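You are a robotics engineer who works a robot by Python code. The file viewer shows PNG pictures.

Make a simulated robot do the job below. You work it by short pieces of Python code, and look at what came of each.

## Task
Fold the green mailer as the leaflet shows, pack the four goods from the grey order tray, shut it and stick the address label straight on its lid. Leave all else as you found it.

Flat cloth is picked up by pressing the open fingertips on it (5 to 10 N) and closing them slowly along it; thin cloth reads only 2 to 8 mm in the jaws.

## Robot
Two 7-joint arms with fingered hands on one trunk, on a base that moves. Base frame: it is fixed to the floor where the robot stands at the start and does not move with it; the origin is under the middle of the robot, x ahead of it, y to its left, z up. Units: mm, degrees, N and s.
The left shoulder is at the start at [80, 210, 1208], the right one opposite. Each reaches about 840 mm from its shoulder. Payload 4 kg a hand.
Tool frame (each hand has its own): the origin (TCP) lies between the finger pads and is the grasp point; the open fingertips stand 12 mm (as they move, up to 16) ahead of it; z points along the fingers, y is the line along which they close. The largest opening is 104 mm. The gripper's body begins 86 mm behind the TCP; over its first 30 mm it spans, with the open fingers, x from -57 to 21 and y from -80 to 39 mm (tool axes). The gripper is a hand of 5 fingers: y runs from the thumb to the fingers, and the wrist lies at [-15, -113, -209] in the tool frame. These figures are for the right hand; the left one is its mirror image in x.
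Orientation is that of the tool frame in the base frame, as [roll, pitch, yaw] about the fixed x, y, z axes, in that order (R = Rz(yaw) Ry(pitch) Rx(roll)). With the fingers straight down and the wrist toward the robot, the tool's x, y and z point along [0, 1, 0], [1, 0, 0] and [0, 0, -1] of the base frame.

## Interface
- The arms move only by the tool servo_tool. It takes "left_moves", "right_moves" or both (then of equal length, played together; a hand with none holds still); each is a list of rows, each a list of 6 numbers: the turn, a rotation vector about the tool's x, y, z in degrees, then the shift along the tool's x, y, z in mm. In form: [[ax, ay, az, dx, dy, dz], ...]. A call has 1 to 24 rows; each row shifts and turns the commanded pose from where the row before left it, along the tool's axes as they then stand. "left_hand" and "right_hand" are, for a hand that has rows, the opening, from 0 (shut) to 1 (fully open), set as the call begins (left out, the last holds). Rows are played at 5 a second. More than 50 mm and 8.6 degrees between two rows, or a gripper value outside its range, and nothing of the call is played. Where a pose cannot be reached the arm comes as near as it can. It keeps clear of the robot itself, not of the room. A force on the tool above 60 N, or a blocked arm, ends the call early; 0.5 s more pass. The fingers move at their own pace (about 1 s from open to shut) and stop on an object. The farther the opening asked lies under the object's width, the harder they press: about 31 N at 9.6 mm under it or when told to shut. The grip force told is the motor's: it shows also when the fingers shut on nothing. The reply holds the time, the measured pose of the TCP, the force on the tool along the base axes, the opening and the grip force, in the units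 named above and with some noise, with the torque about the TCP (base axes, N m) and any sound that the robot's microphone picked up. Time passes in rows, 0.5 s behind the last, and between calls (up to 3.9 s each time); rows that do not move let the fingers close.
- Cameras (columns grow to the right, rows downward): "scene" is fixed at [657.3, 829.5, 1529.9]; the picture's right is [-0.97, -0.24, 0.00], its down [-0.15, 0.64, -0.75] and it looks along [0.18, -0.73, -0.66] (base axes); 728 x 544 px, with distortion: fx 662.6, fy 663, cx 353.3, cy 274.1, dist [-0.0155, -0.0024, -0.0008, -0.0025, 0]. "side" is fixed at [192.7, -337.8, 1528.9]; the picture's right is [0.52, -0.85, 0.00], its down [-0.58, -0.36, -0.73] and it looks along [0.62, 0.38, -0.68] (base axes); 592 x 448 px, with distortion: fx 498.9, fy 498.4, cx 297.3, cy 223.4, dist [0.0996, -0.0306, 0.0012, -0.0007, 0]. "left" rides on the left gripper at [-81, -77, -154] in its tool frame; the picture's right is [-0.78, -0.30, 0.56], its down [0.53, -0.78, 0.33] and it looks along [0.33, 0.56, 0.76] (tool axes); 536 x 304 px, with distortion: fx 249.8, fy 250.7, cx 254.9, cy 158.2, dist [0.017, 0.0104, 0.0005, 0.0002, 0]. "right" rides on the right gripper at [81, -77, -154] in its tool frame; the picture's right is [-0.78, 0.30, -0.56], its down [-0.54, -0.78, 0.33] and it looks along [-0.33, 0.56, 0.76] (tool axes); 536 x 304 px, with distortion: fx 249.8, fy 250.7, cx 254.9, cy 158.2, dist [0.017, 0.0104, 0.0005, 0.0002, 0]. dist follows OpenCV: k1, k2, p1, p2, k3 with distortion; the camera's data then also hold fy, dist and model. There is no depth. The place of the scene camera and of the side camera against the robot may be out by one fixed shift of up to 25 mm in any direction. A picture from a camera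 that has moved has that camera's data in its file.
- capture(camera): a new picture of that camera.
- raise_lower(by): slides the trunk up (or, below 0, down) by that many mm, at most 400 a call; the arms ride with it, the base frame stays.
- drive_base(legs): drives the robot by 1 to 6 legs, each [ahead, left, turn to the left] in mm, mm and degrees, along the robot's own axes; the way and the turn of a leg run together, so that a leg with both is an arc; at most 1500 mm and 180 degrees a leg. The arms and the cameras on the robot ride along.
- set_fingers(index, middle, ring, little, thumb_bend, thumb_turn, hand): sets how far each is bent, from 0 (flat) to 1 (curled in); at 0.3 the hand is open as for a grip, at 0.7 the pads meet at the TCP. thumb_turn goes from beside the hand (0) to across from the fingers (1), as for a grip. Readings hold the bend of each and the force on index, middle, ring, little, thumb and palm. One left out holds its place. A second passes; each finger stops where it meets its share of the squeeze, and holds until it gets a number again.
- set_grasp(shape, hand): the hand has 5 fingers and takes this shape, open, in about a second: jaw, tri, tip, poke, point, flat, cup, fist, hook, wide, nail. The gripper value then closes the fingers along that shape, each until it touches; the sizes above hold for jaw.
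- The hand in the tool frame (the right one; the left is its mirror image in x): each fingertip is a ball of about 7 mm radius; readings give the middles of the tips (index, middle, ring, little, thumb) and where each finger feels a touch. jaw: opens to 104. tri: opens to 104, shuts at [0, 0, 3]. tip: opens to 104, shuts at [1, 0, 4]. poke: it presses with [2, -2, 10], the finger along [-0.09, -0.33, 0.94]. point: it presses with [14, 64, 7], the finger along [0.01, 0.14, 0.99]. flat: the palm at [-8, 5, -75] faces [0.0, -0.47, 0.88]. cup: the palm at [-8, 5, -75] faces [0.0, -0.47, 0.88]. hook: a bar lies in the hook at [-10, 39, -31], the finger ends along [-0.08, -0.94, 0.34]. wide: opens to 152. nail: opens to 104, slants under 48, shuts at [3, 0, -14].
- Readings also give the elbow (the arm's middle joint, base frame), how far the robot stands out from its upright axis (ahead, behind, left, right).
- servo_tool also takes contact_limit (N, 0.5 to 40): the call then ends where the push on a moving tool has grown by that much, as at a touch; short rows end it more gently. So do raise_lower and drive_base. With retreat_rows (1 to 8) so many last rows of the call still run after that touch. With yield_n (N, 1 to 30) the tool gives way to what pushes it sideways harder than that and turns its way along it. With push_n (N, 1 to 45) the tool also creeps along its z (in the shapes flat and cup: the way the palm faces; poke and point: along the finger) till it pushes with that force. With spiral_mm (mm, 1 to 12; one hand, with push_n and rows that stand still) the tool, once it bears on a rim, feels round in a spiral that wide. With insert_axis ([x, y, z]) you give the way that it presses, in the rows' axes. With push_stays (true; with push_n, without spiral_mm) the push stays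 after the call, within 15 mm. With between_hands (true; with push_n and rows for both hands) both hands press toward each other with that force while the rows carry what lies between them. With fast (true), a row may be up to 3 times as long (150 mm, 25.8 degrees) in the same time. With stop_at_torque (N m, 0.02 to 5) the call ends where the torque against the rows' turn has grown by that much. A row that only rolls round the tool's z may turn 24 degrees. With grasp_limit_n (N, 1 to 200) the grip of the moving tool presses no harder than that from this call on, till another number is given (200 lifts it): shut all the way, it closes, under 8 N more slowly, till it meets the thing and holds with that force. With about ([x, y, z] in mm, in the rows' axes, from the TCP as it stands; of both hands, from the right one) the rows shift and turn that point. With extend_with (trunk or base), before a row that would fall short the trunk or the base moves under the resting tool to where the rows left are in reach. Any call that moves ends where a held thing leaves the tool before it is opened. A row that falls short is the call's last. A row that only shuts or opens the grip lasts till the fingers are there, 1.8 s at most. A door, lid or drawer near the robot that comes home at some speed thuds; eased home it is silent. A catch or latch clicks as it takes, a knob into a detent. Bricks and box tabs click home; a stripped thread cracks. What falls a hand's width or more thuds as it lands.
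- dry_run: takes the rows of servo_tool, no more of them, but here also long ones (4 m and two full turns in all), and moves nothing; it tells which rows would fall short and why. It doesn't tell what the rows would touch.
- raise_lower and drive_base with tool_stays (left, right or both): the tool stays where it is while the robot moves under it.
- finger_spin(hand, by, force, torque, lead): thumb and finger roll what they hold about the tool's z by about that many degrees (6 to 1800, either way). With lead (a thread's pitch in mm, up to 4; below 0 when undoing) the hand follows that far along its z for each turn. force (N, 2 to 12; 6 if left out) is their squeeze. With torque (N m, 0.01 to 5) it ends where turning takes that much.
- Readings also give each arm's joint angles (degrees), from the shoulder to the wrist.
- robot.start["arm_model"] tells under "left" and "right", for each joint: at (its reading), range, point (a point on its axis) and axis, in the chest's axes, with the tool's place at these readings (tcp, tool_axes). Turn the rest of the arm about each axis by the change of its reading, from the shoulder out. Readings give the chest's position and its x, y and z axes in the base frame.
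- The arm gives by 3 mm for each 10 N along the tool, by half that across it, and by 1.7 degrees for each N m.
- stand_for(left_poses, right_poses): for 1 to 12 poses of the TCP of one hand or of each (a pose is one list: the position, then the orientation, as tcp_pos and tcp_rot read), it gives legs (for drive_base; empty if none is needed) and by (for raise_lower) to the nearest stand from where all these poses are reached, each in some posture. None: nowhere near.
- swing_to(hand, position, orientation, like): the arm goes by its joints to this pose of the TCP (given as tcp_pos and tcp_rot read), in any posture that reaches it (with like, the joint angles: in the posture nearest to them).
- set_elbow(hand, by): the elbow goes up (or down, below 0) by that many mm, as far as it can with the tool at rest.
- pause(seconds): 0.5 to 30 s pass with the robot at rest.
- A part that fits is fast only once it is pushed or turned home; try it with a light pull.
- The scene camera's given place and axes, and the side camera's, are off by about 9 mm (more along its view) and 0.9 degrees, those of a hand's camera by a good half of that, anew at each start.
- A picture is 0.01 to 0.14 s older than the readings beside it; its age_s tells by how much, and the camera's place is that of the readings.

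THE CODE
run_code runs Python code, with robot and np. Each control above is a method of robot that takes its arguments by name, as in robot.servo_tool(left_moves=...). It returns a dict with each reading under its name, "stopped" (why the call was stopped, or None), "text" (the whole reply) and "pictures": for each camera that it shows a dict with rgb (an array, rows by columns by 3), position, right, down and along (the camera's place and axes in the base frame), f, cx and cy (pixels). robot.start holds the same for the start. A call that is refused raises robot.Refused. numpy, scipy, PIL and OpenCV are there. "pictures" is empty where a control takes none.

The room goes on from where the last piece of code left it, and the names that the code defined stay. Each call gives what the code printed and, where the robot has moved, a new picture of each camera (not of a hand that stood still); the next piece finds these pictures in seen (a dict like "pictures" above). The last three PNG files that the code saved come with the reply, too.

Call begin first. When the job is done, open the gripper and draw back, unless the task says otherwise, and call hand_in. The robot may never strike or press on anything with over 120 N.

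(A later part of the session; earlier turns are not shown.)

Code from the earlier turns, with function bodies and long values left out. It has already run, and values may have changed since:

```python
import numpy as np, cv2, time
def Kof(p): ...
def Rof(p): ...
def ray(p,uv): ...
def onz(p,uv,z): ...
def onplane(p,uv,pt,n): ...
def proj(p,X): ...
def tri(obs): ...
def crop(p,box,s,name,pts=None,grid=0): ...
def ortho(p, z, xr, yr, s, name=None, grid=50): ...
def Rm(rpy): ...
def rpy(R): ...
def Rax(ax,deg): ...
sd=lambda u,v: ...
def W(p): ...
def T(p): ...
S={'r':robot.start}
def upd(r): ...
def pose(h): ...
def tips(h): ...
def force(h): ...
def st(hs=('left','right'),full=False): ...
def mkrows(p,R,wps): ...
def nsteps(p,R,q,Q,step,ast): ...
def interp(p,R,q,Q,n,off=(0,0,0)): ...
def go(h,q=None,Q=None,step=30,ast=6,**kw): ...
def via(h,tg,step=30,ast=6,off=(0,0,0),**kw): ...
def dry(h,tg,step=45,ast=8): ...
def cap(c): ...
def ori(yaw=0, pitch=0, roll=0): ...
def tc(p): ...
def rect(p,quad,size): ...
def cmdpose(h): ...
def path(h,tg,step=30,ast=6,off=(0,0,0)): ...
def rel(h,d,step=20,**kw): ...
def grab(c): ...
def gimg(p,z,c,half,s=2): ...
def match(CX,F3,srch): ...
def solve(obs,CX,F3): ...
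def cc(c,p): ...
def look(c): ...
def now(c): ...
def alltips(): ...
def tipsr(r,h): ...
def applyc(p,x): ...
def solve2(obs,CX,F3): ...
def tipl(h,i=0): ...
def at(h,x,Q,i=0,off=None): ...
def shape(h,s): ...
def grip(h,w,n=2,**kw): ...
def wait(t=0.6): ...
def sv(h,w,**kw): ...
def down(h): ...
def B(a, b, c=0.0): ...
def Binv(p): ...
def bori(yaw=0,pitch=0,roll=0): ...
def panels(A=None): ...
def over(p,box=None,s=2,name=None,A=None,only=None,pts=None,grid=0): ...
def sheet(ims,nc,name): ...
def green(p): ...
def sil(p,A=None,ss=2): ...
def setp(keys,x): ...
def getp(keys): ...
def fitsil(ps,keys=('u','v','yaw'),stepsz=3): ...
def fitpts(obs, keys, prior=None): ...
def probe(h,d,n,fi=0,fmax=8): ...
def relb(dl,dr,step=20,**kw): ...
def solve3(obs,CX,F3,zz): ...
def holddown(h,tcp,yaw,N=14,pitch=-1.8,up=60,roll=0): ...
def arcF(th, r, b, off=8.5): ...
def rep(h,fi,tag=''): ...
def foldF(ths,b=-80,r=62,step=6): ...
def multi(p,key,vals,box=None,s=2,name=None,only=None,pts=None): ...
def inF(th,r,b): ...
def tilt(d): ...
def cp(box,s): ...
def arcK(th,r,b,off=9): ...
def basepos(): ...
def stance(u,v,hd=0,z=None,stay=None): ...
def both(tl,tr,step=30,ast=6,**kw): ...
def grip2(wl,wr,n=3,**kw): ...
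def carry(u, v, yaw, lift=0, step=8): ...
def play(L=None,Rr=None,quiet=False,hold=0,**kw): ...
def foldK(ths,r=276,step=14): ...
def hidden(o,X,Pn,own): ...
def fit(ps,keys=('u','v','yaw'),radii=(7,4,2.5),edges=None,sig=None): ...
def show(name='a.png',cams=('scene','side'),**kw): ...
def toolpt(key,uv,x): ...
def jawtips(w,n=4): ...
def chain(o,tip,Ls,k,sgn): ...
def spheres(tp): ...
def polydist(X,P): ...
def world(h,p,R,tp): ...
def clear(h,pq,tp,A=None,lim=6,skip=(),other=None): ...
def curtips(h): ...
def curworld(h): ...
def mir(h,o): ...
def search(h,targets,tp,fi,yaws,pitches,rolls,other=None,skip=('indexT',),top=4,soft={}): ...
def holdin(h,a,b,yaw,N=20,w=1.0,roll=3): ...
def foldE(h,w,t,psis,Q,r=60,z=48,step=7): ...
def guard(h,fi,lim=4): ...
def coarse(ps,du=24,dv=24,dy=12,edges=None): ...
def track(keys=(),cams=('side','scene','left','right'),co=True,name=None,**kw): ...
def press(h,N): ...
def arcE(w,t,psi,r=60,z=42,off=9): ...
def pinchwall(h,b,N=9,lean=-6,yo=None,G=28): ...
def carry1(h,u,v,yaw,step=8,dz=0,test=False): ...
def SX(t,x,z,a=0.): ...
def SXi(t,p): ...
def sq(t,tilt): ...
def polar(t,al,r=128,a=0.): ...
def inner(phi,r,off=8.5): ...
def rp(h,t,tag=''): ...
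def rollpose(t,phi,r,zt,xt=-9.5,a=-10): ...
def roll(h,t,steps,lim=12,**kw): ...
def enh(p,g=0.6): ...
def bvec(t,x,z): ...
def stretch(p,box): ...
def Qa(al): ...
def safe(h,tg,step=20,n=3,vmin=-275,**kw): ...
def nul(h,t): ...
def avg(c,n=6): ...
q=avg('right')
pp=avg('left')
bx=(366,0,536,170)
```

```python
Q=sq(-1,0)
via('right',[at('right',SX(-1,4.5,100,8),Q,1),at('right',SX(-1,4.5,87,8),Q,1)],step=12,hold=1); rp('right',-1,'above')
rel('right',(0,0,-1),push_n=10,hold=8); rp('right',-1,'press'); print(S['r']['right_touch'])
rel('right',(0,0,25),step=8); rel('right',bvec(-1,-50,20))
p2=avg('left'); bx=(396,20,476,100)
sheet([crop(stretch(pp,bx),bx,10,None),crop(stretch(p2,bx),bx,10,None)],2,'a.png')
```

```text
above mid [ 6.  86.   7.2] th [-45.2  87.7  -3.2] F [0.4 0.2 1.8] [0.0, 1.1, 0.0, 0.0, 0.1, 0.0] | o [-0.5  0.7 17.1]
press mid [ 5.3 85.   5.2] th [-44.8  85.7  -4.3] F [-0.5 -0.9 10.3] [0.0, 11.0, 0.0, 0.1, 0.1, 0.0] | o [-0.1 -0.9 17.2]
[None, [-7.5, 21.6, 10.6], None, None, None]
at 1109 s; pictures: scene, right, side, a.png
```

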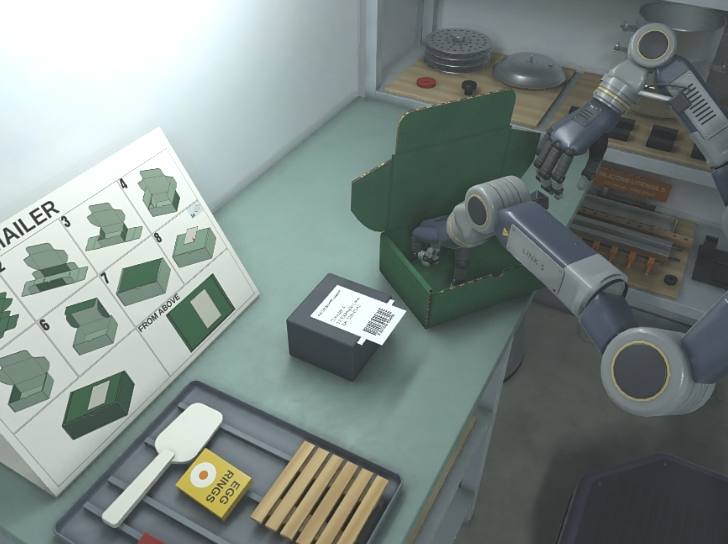

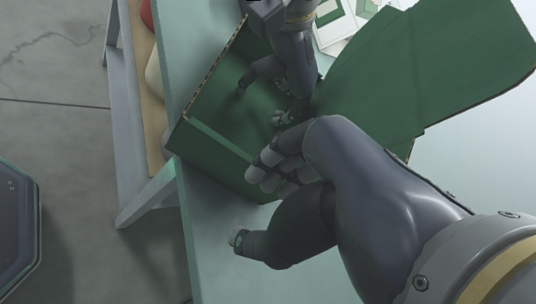

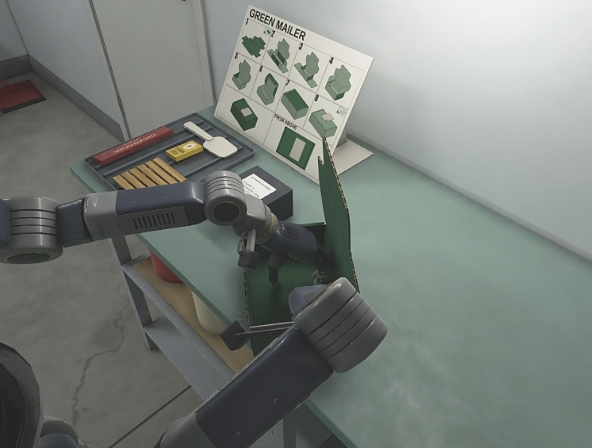

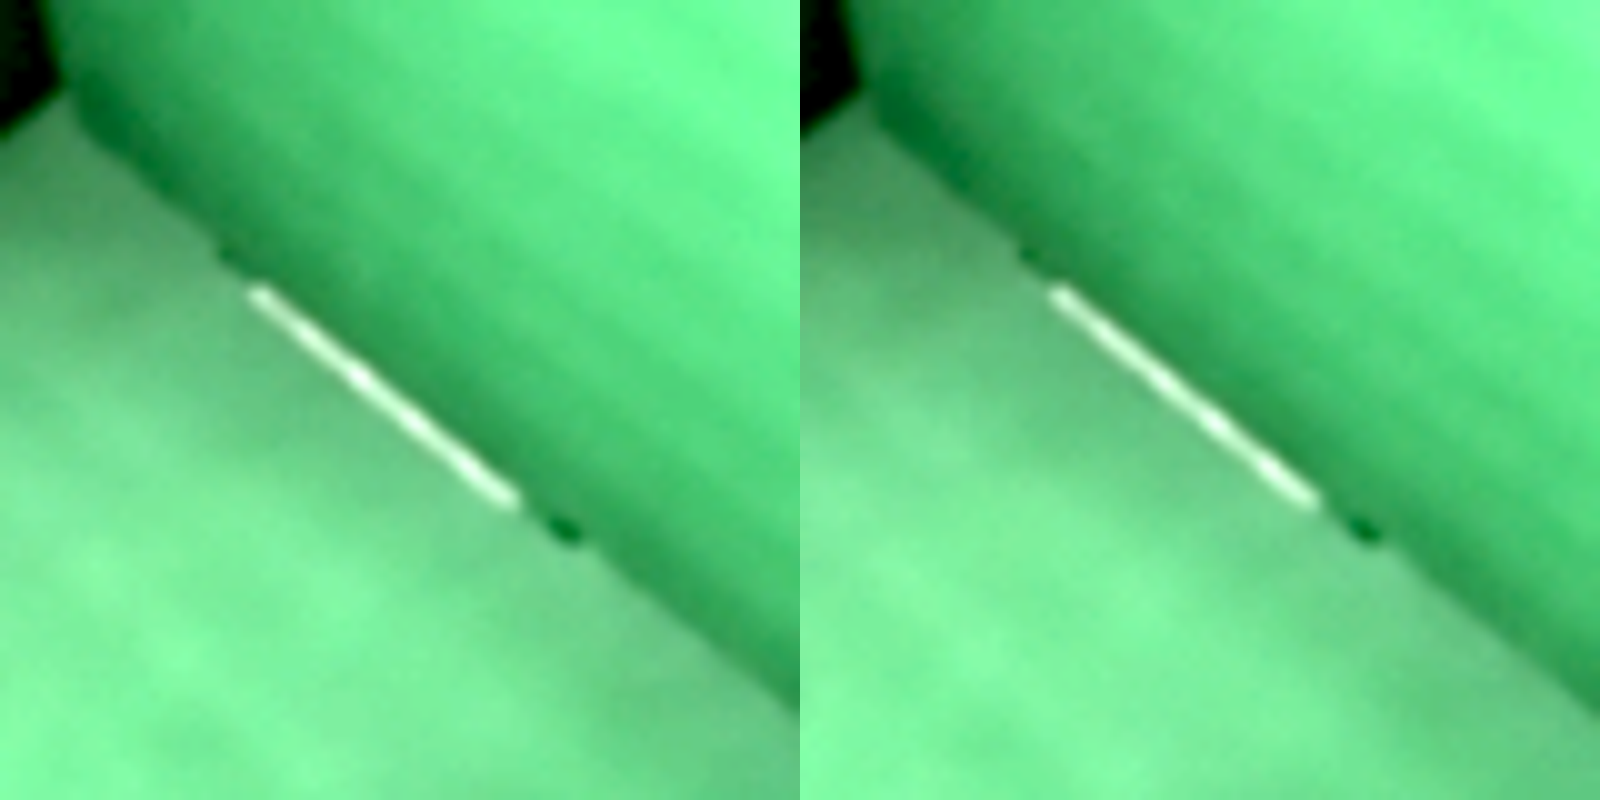

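```python
go('right',(440,-70,960),ori(30,0,0))
Ql=pose('left')[1]
via('left',[(B(4,35,30),Ql),(B(-12,35,70),Ql),(B(-25,35,140),Ql),(B(-110,35,190),Ql)],step=18)
track(('F','K','L'),co=False)
go('left',(520,330,1000),ori(-10,0,0)); shape('left','jaw')
st(full=True)
sc=avg('scene'); sd=avg('side')
sheet([ortho(sc,795,(540,960),(500,900),2.2),ortho(sd,795,(540,960),(500,900),2.2)],2,'a.png')
```

```text
fit {'u': 666.8, 'v': 139.1, 'yaw': -35.7, 'F': 84.9, 'K': 88.3, 'L': 5.7} n [79, 136, 58, 70] med 0.48
L p [522.6 329.  998.5] rot [ -0.1   0.1 -10.1] F [-0.5 -0.1  0.3] w 102.8 ff [0.0, 0.0, 0.0, 0.0, 0.0, 0.0]
   j [54.4, 30.6, -50.1, 131.8, 31.5, -108.7, 10.9] elbow [274.  452.1 955.7] 
   tips [[575.8, 313.1, 994.6], [582.6, 329.1, 994.9], [580.6, 346.7, 997.3], [578.0, 364.4, 1013.2], [464.4, 339.8, 996.6]]
R p [441.4 -68.9 959.6] rot [ 0.   0.6 30.2] F [-0.2 -0.5 -0.8] w 36.5 ff [0.0, 0.0, 0.0, 0.1, 0.0, 0.1]
   j [-32.1, 1.4, 50.8, 141.9, 28.2, -114.0, -30.5] elbow [192.6 -81.  921.4] 
   tips [[459.7, -51.9, 955.3], [468.7, -65.6, 954.8], [478.3, -79.9, 959.3], [485.7, -91.1, 970.7], [418.8, -82.1, 957.2]]
at 1117 s; pictures: scene, right, left, side, a.png
```

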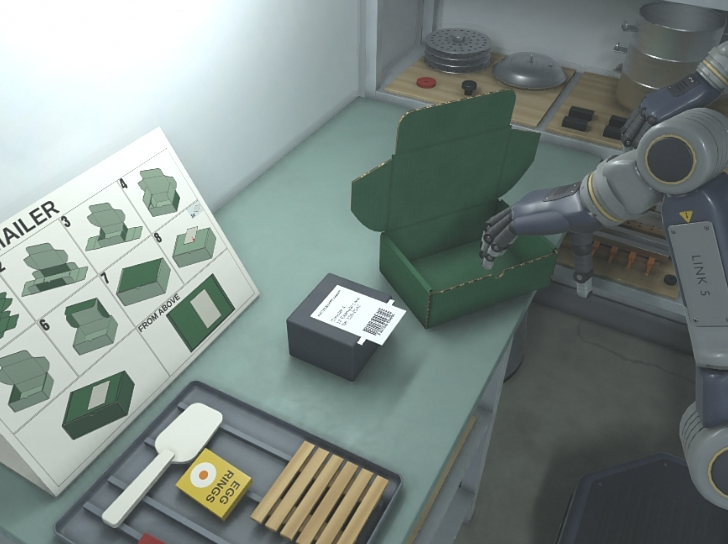

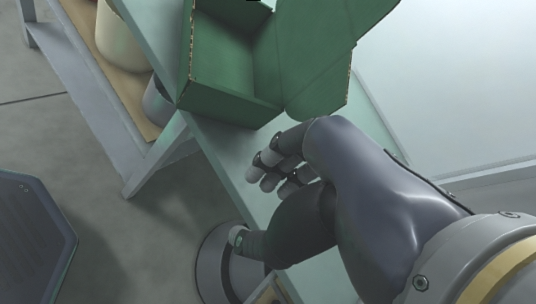

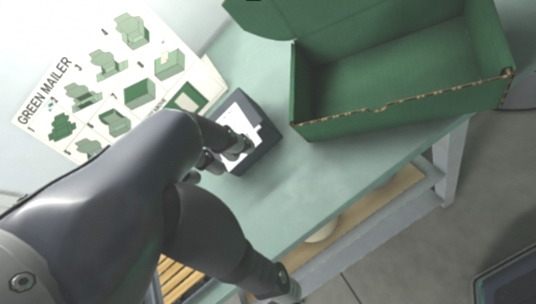

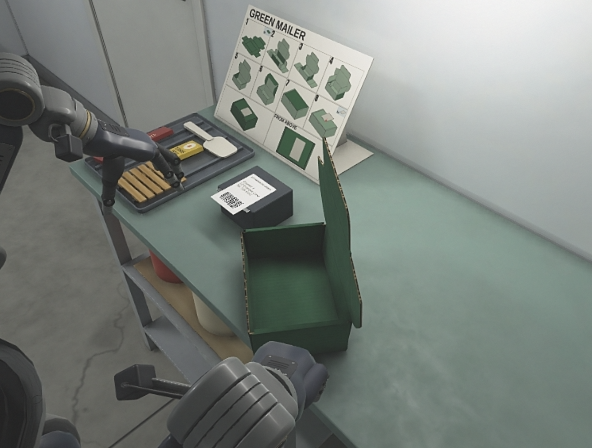

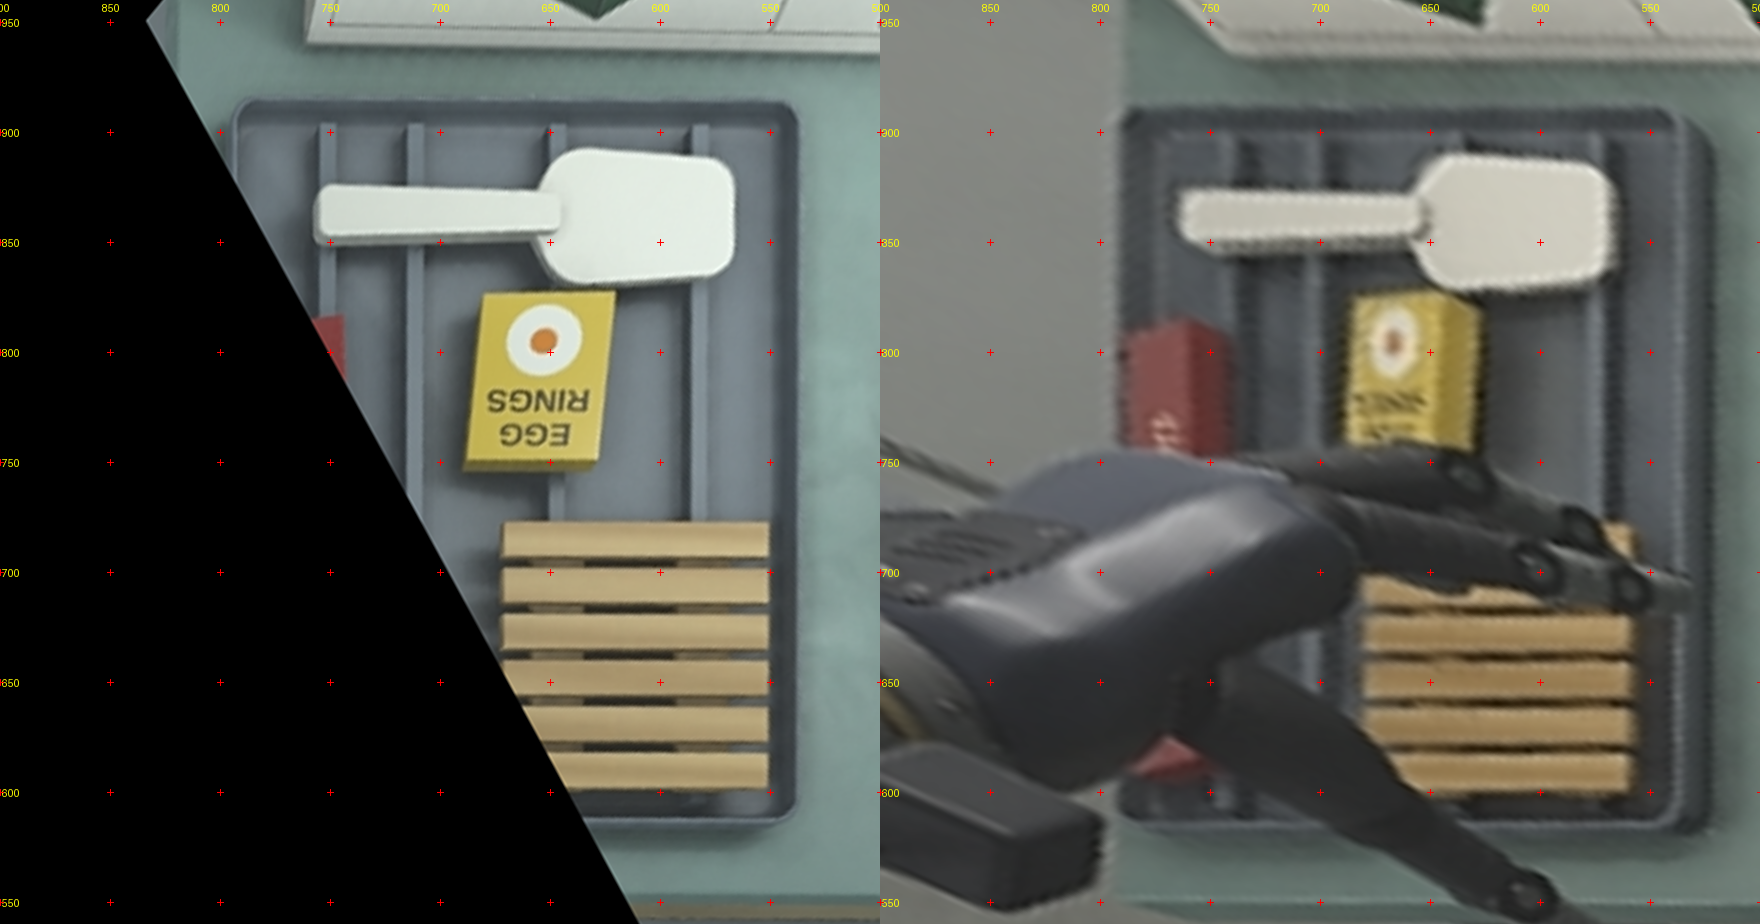

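```python
go('left',(540,330,1010),ori(0,0,0))
stance(150,480,0)
go('left',(600,800,960),ori(0,0,0),hold=2); st('left'); g1=avg('left',3)
go('left',(720,830,930),ori(0,0,0),hold=2); st('left'); g2=avg('left',3)
sd=avg('side'); sc=avg('scene')
sheet([ortho(g1,805,(570,930),(520,820),2.1),ortho(g2,805,(570,930),(520,820),2.1),ortho(sc,805,(570,930),(520,820),2.1)],3,'a.png')
sheet([crop(g1,(0,0,536,304),1.8,None),crop(g2,(0,0,536,304),1.8,None)],2,'b.png')
```

```text
base [ 158.3  480.     0.4 1219.3]
L p [598.9 800.6 962.6] rot [-0.1 -0.2  0.1] F [ 0.3  0.2 -0.5] w 97.6 ff [0.1, 0.1, 0.1, 0.0, 0.0, 0.1]
L p [720.7 830.7 927.4] rot [ 0.4 -0.   0.2] F [-0.5  0.1 -0.6] w 97.6 ff [0.0, 0.1, 0.0, 0.0, 0.0, 0.1]
at 1130 s; pictures: scene, right, left, side, a.png, b.png
```

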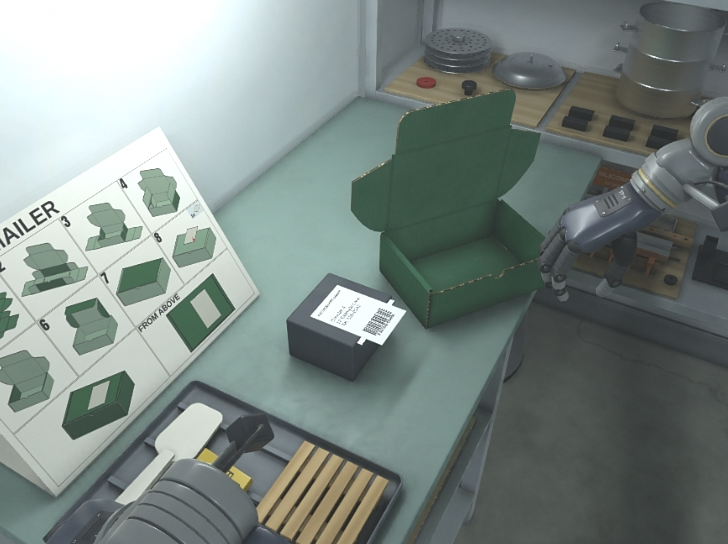

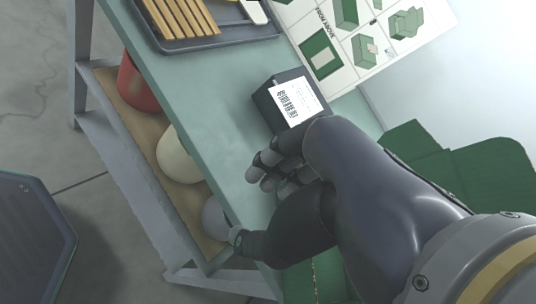

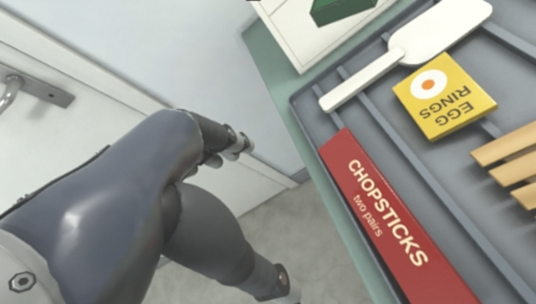

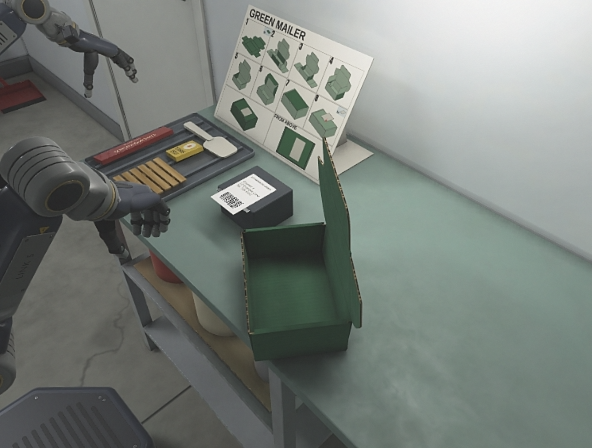

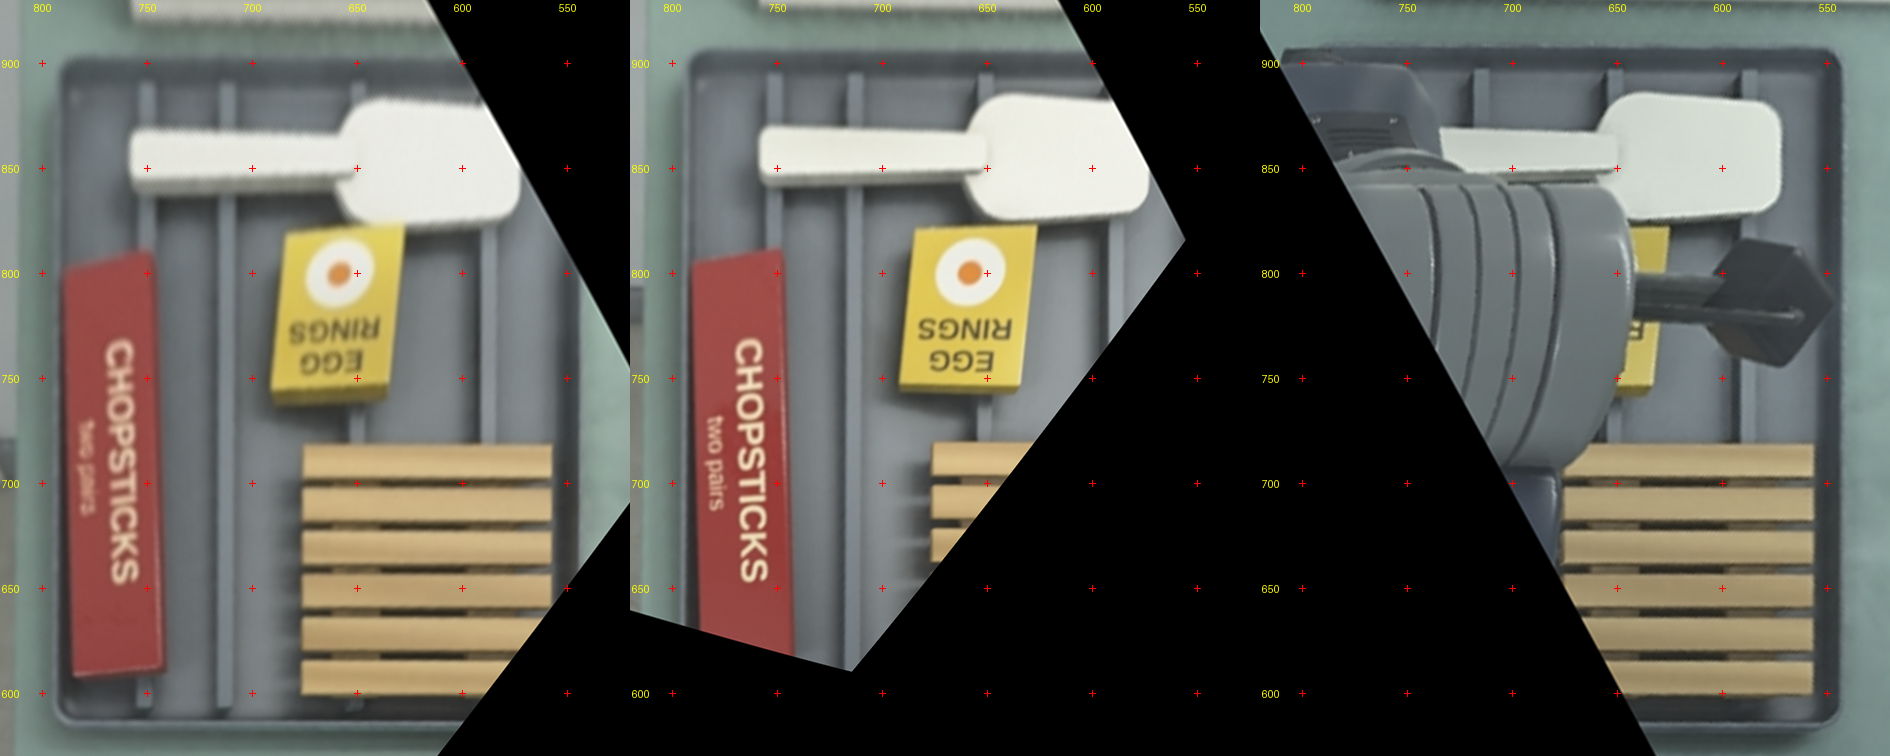

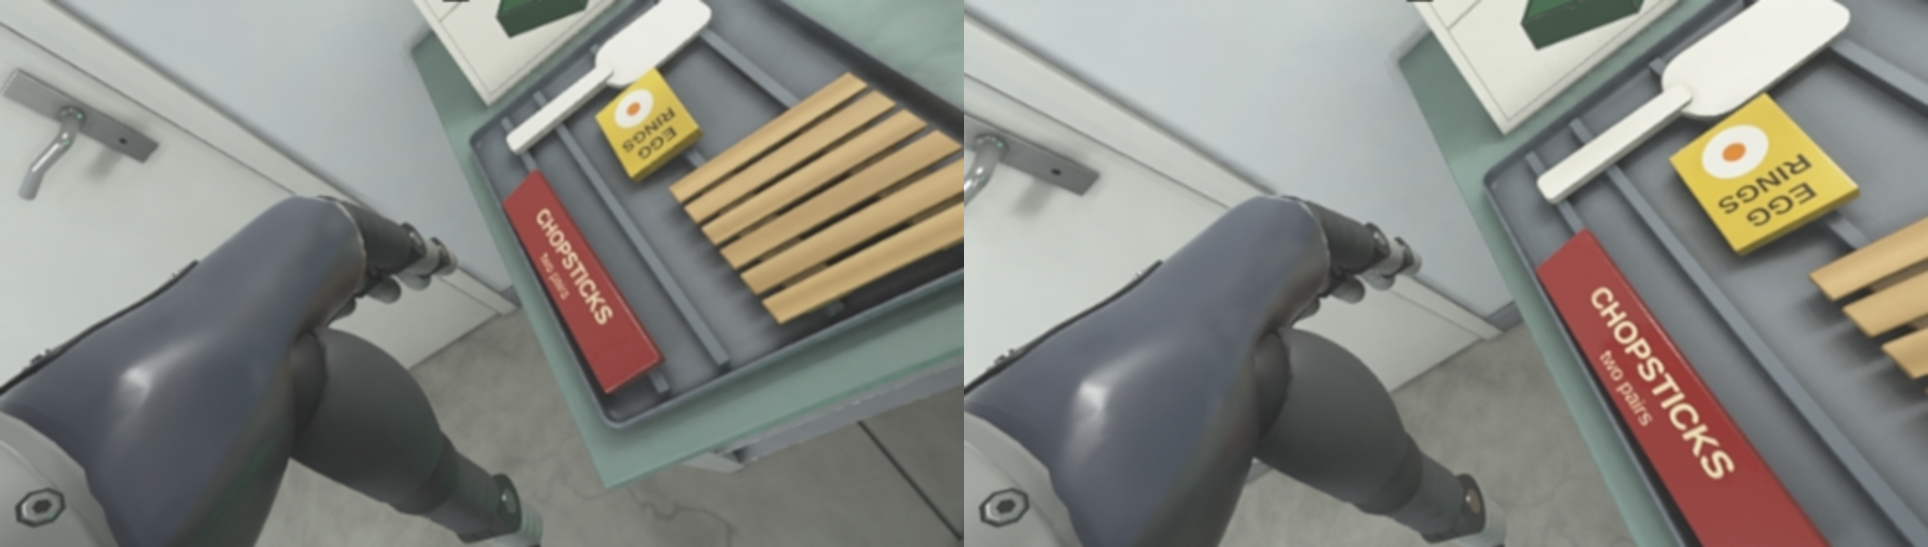

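```python
sheet([crop(g1,(255,0,536,250),3.5,None,grid=20),crop(g2,(280,0,536,250),3.5,None,grid=20)],2,'a.png')
crop(sd,(75,105,265,220),9,'b.png',grid=10)
```

```text
at 1130 s; pictures: a.png, b.png
```

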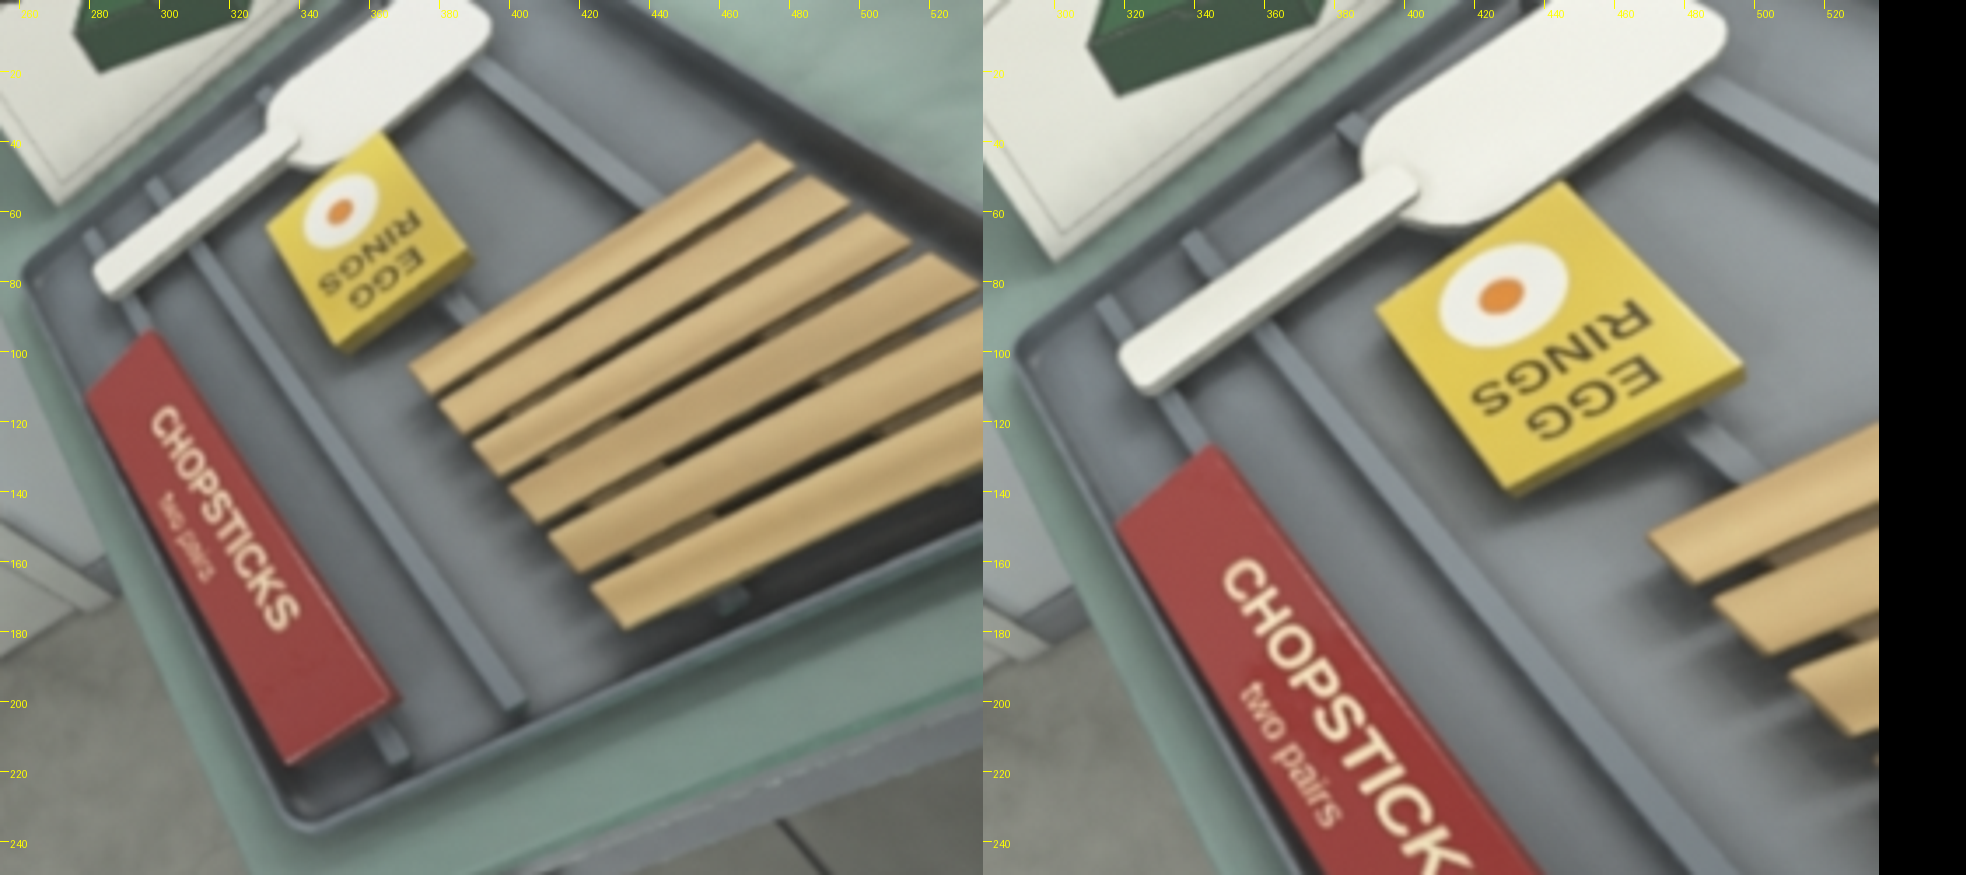

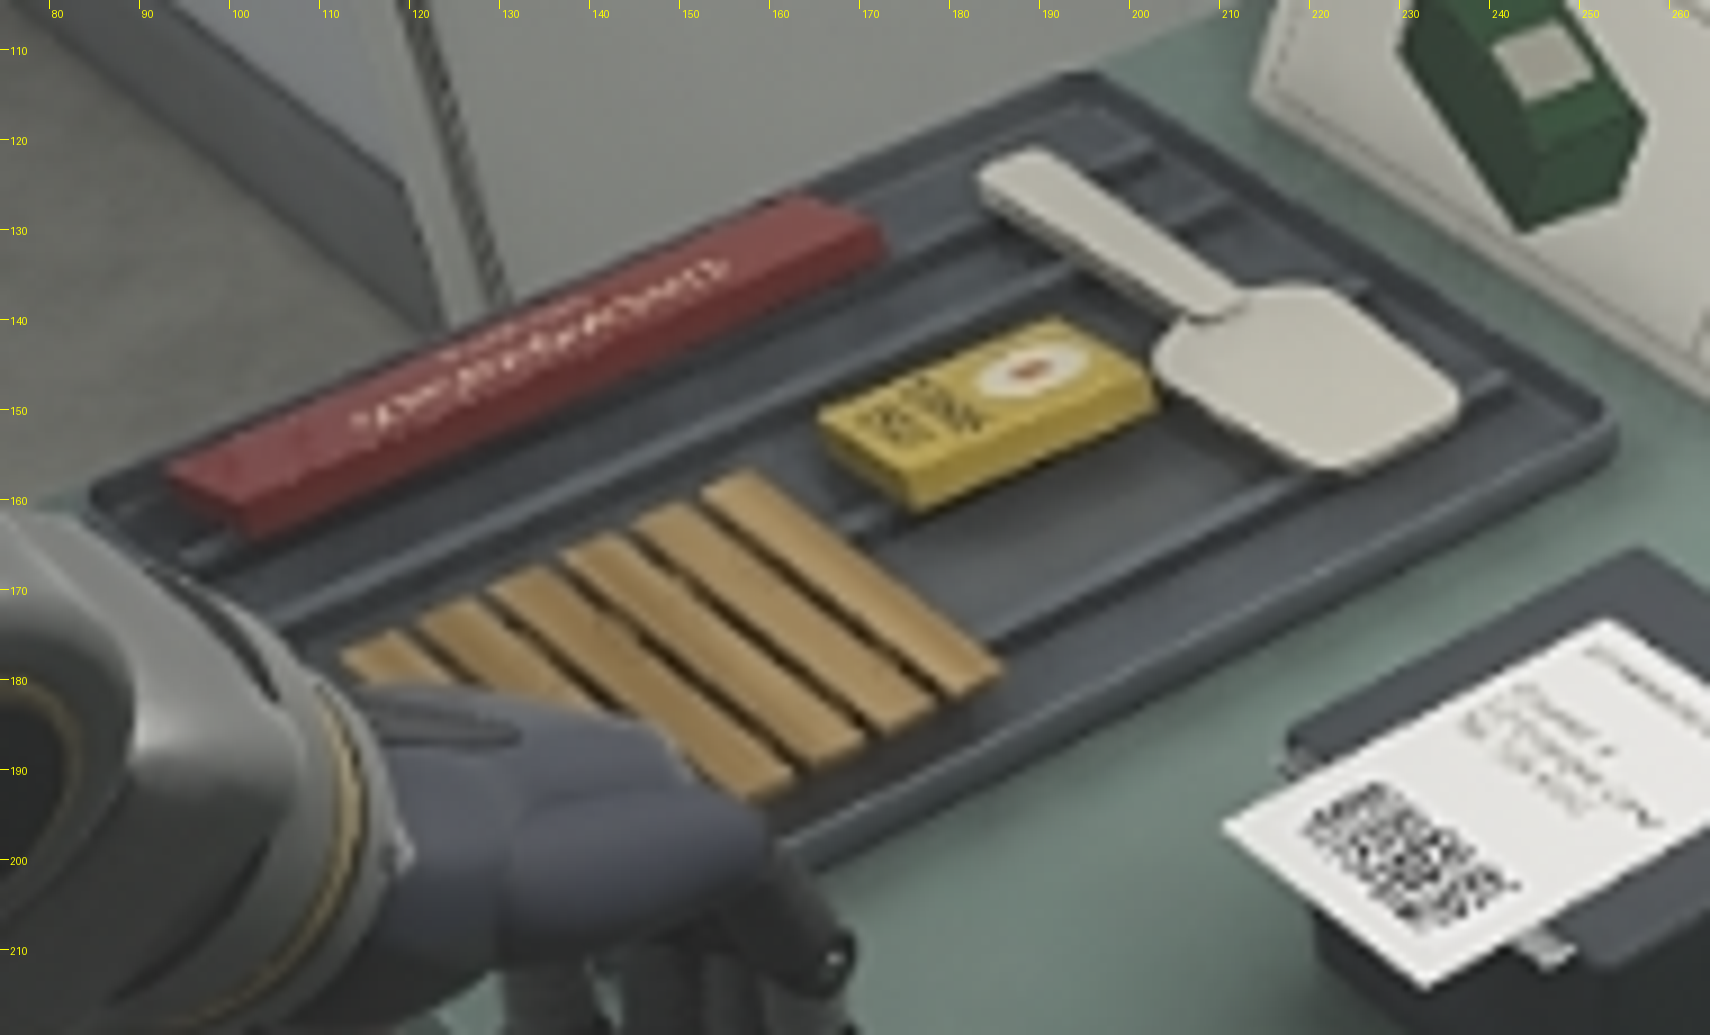

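```python
f1=lambda x,y:(g1,(255+x/3.5-.5,y/3.5-.5)); f2=lambda x,y:(g2,(280+(x-983)/3.5-.5,y/3.5-.5)); f3=lambda x,y:(sd,(75+x/9-.5,105+y/9-.5))
PTS={'chop far L':[f1(86,397),f2(1114,524),f3(800,190)],'chop far R':[f1(149,328),f2(1209,443),f3(876,220)],
'chop near L':[f1(286,765),f3(165,466)],'chop near R':[f1(390,694),f3(236,503)],'chop near R low':[f1(401,700),f3(256,540)],
'egg far L':[f1(266,226),f2(1376,308),f3(1053,317)],'egg far R':[f1(381,131),f2(1561,180),f3(1146,370)],'egg near L':[f1(338,345),f2(1508,487),f3(818,413)],'egg near R':[f1(468,247),f2(1743,364),f3(904,470)],'egg near R low':[f1(476,260),f2(1746,377),f3(917,513)],
'triv far L':[f1(409,364),f2(1648,533),f3(746,470)],'triv far R':[f1(758,140),f3(1004,664)],'triv near L':[f1(625,630),f3(340,655)],
'hand end far':[f1(92,268),f2(1117,350),f3(1035,145)],'hand end near':[f1(112,295),f2(1145,388),f3(975,178)],'neck':[f1(290,133),f2(1406,176),f3(1225,305)],
'tray far L':[f1(22,273),f2(1016,345),f3(1080,72)],'tray near L':[f1(305,830),f3(90,492)],'rib1 near top':[f1(399,757),f3(190,552)],'rib2 far top':[f1(152,183),f2(1191,235),f3(1228,202)]}
G={}
for k,v in PTS.items(): G[k],e=tri(v); print(k,G[k],e)
for a,b in (('chop far L','chop near L'),('chop far R','chop near R'),('chop far L','chop far R'),('chop near L','chop near R'),('chop near R','chop near R low'),('egg near R','egg near R low'),('egg far L','egg far R'),('egg far L','egg near L')): print(a,b,round(np.linalg.norm(G[a]-G[b]),1))
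```

```text
chop far L [811.1 792.3 793.3] [0.3, 1.0, 0.7]
chop far R [811.5 748.9 804.3] [0.7, 1.2, 1.8]
chop near L [610.6 787.8 794.2] [0.7, 0.7]
chop near R [611.9 743.6 805.5] [1.8, 1.8]
chop near R low [612.6 742.4 793.2] [1.1, 1.1]
egg far L [824.7 682.7 797.4] [0.9, 1.0, 1.8]
egg far R [819.2 628.4 808.6] [0.1, 1.4, 1.4]
egg near L [750.6 689.3 795.3] [0.1, 0.6, 0.7]
egg near R [745.4 635.6 807.3] [0.7, 0.6, 1.3]
egg near R low [746.1 633.  795.1] [1.5, 1.0, 2.3]
triv far L [720.4 674.4 799.8] [1.3, 0.7, 2.0]
triv far R [720.2 555.2 800.4] [1.0, 1.0]
triv near L [600.8 676.  798.1] [0.4, 0.4]
hand end far [871.5 757.6 800.3] [0.6, 1.4, 1.9]
hand end near [849.5 756.4 798.8] [0.2, 1.7, 2.0]
neck [860.7 650.6 800. ] [0.9, 1.2, 1.0]
tray far L [910.6 791.7 794.3] [0.9, 2.0, 1.9]
tray near L [590.  792.6 792.4] [0.7, 0.7]
rib1 near top [597.8 752.9 790.4] [0.1, 0.1]
rib2 far top [905.7 710.6 788.8] [1.2, 2.1, 2.9]
chop far L chop near L 200.5
chop far R chop near R 199.7
chop far L chop far R 44.8
chop near L chop near R 45.6
chop near R chop near R low 12.3
egg near R egg near R low 12.4
egg far L egg far R 55.7
egg far L egg near L 74.4
at 1130 s; pictures: none, as the robot has not moved
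```

```python
def campose(h,c,Q): 
    return (np.array(c,float)-Q@mir(h,[81,-77,-154]),Q)
Q=ori(0,0,0)
via('left',[campose('left',(620,796,1000),Q)],hold=2); st('left'); g3=avg('left',4)
Q=ori(0,-20,-35)
pq=campose('left',(540,730,930),Q); print(pq[0],clear('left',pq,curtips('left'),lim=40), dry('left',[pq]))
sheet([crop(g3,(200,0,536,304),3,None),ortho(g3,793.5,(600,830),(720,820),4,grid=10)],2,'a.png')
```

```text
L p [697.5 874.7 847.9] rot [ 0.   0.1 -0.4] F [ 0.3 -0.7 -0.2] w 97.6 ff [0.0, 0.0, 0.1, 0.0, 0.0, 0.0]
[671.4 708.  794.1] {'index-table': 34, 'indexT-table': 29, 'middle-table': 25, 'middleT-table': 21, 'ring-table': 17, 'ringT-table': 14, 'little-table': 20, 'littleT-table': 19, 'thumb-table': -7, 'thumbT-table': -8} every row is in reach
left fingertips at the last pose, as now bent (base frame): [[882.0, 491.0, 815.0], [890.0, 502.0, 805.0], [898.0, 517.0, 800.0], [896.0, 540.0, 804.0], [779.0, 524.0, 773.0]]
at 1135 s; pictures: scene, left, side
```

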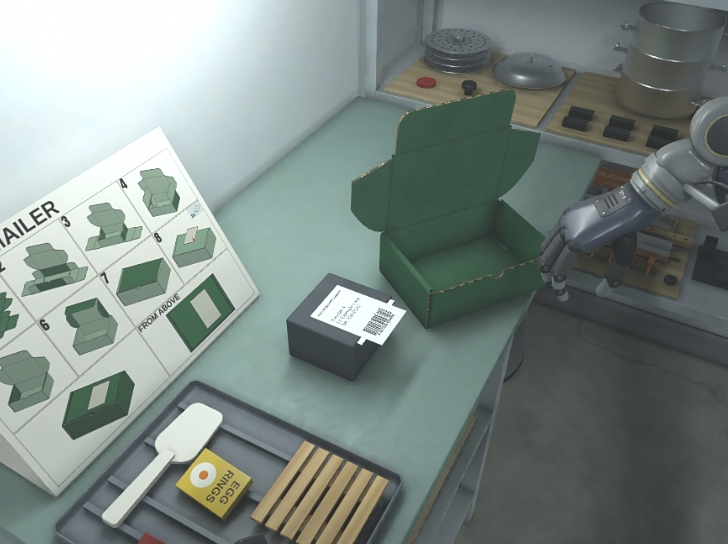

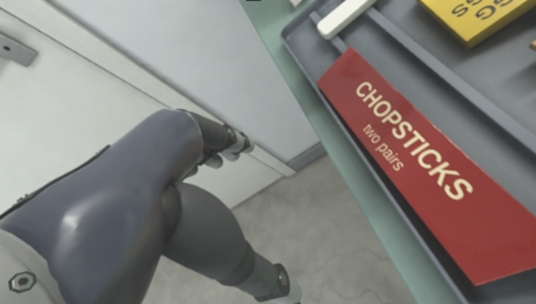

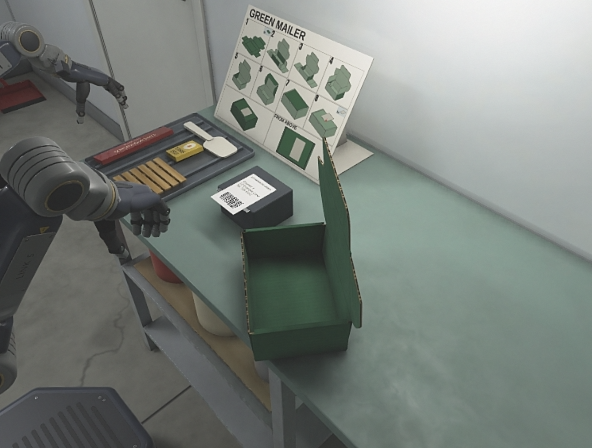

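```python
g3=avg('left',4)
crop(g3,(260,0,536,304),4,'a.png'); ortho(g3,793.5,(595,830),(720,820),4.5,'b.png',grid=10)
```

```text
at 1138 s; pictures: a.png, b.png
```

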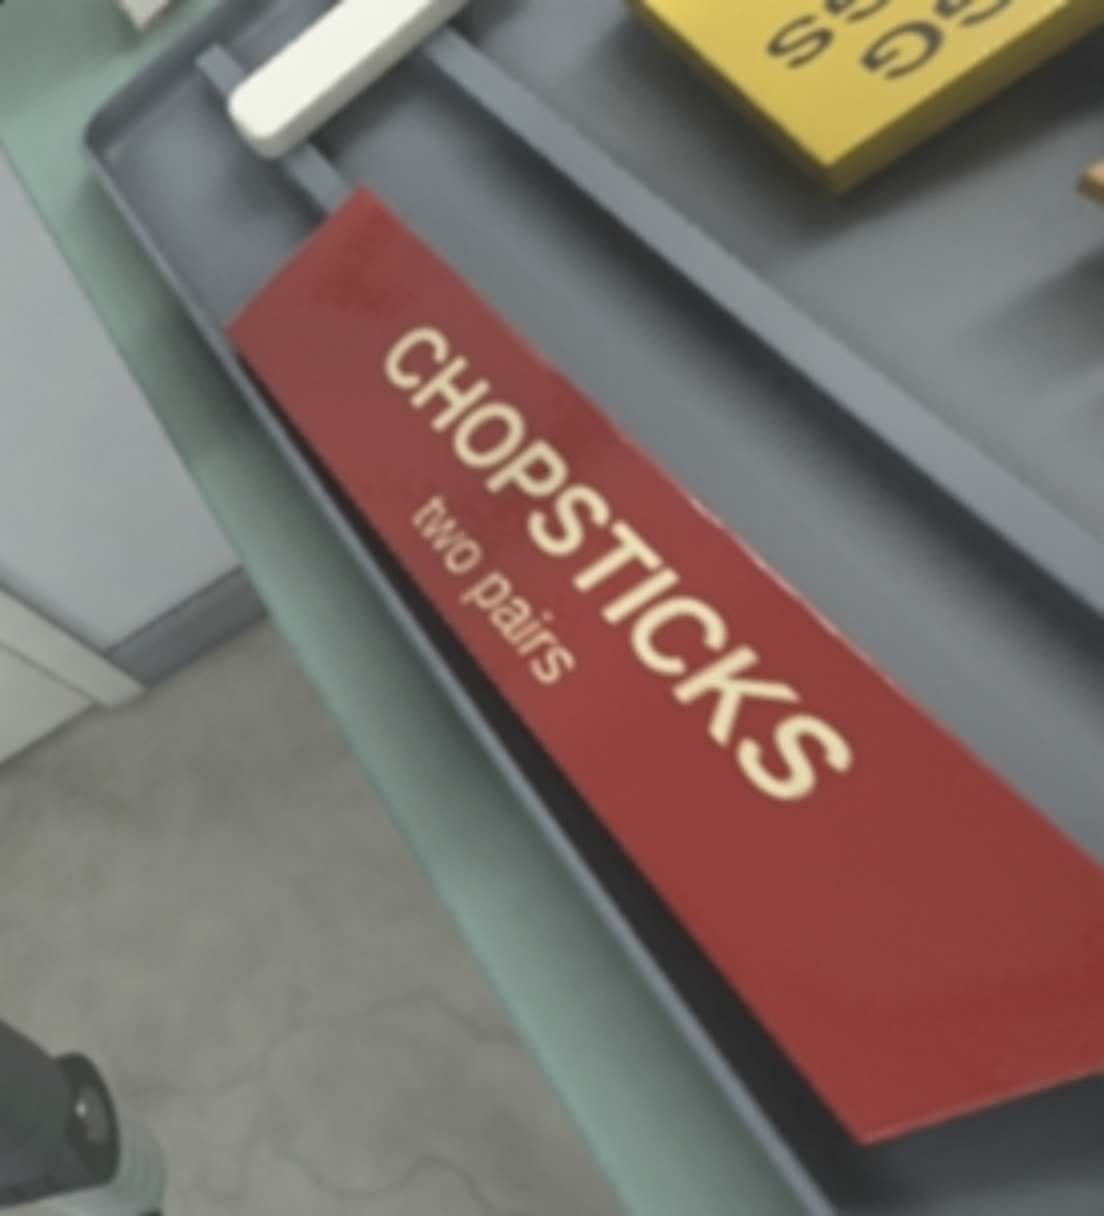

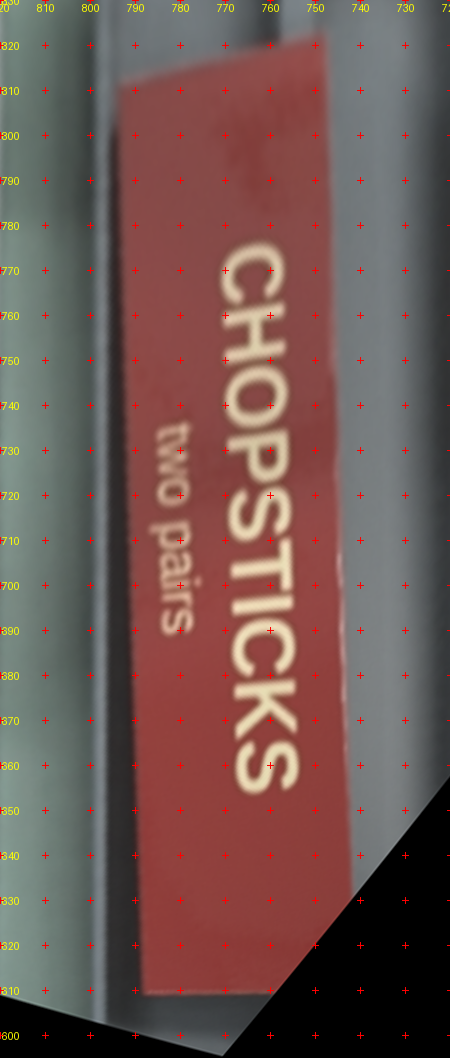

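```python
rel('left',(0,0,50)); stance(185,560,0,stay='left')
Q=ori(-90,-15,0); pq=(np.array([735,765,860.]),Q); print(dry('left',[pq]))
via('left',[(np.array([715,800,900.]),Q),pq],hold=3); st('left',True); g4=avg('left',5)
crop(g4,(240,0,536,260),4.5,'a.png',grid=20)
```

```text
base [ 180.4  557.7    0.2 1218.4]
every row is in reach
left fingertips at the last pose, as now bent (base frame): [[888.0, 497.0, 870.0], [904.0, 490.0, 869.0], [920.0, 486.0, 874.0], [937.0, 493.0, 889.0], [923.0, 604.0, 841.0]]
L p [736.4 764.7 858. ] rot [  0.3 -15.1 -90.1] F [ 0.3 -0.  -0.2] w 97.6 ff [0.1, 0.0, 0.1, 0.0, 0.0, 0.0]
   j [32.7, 54.2, -43.9, 41.2, 86.1, -92.5, -96.4] elbow [ 447.6  907.6 1032.4] 
   tips [[730.4, 708.6, 870.1], [747.0, 706.8, 870.1], [765.2, 707.1, 873.8], [778.6, 717.3, 890.0], [737.0, 821.4, 840.7]]
at 1150 s; pictures: scene, right, left, side, a.png
```

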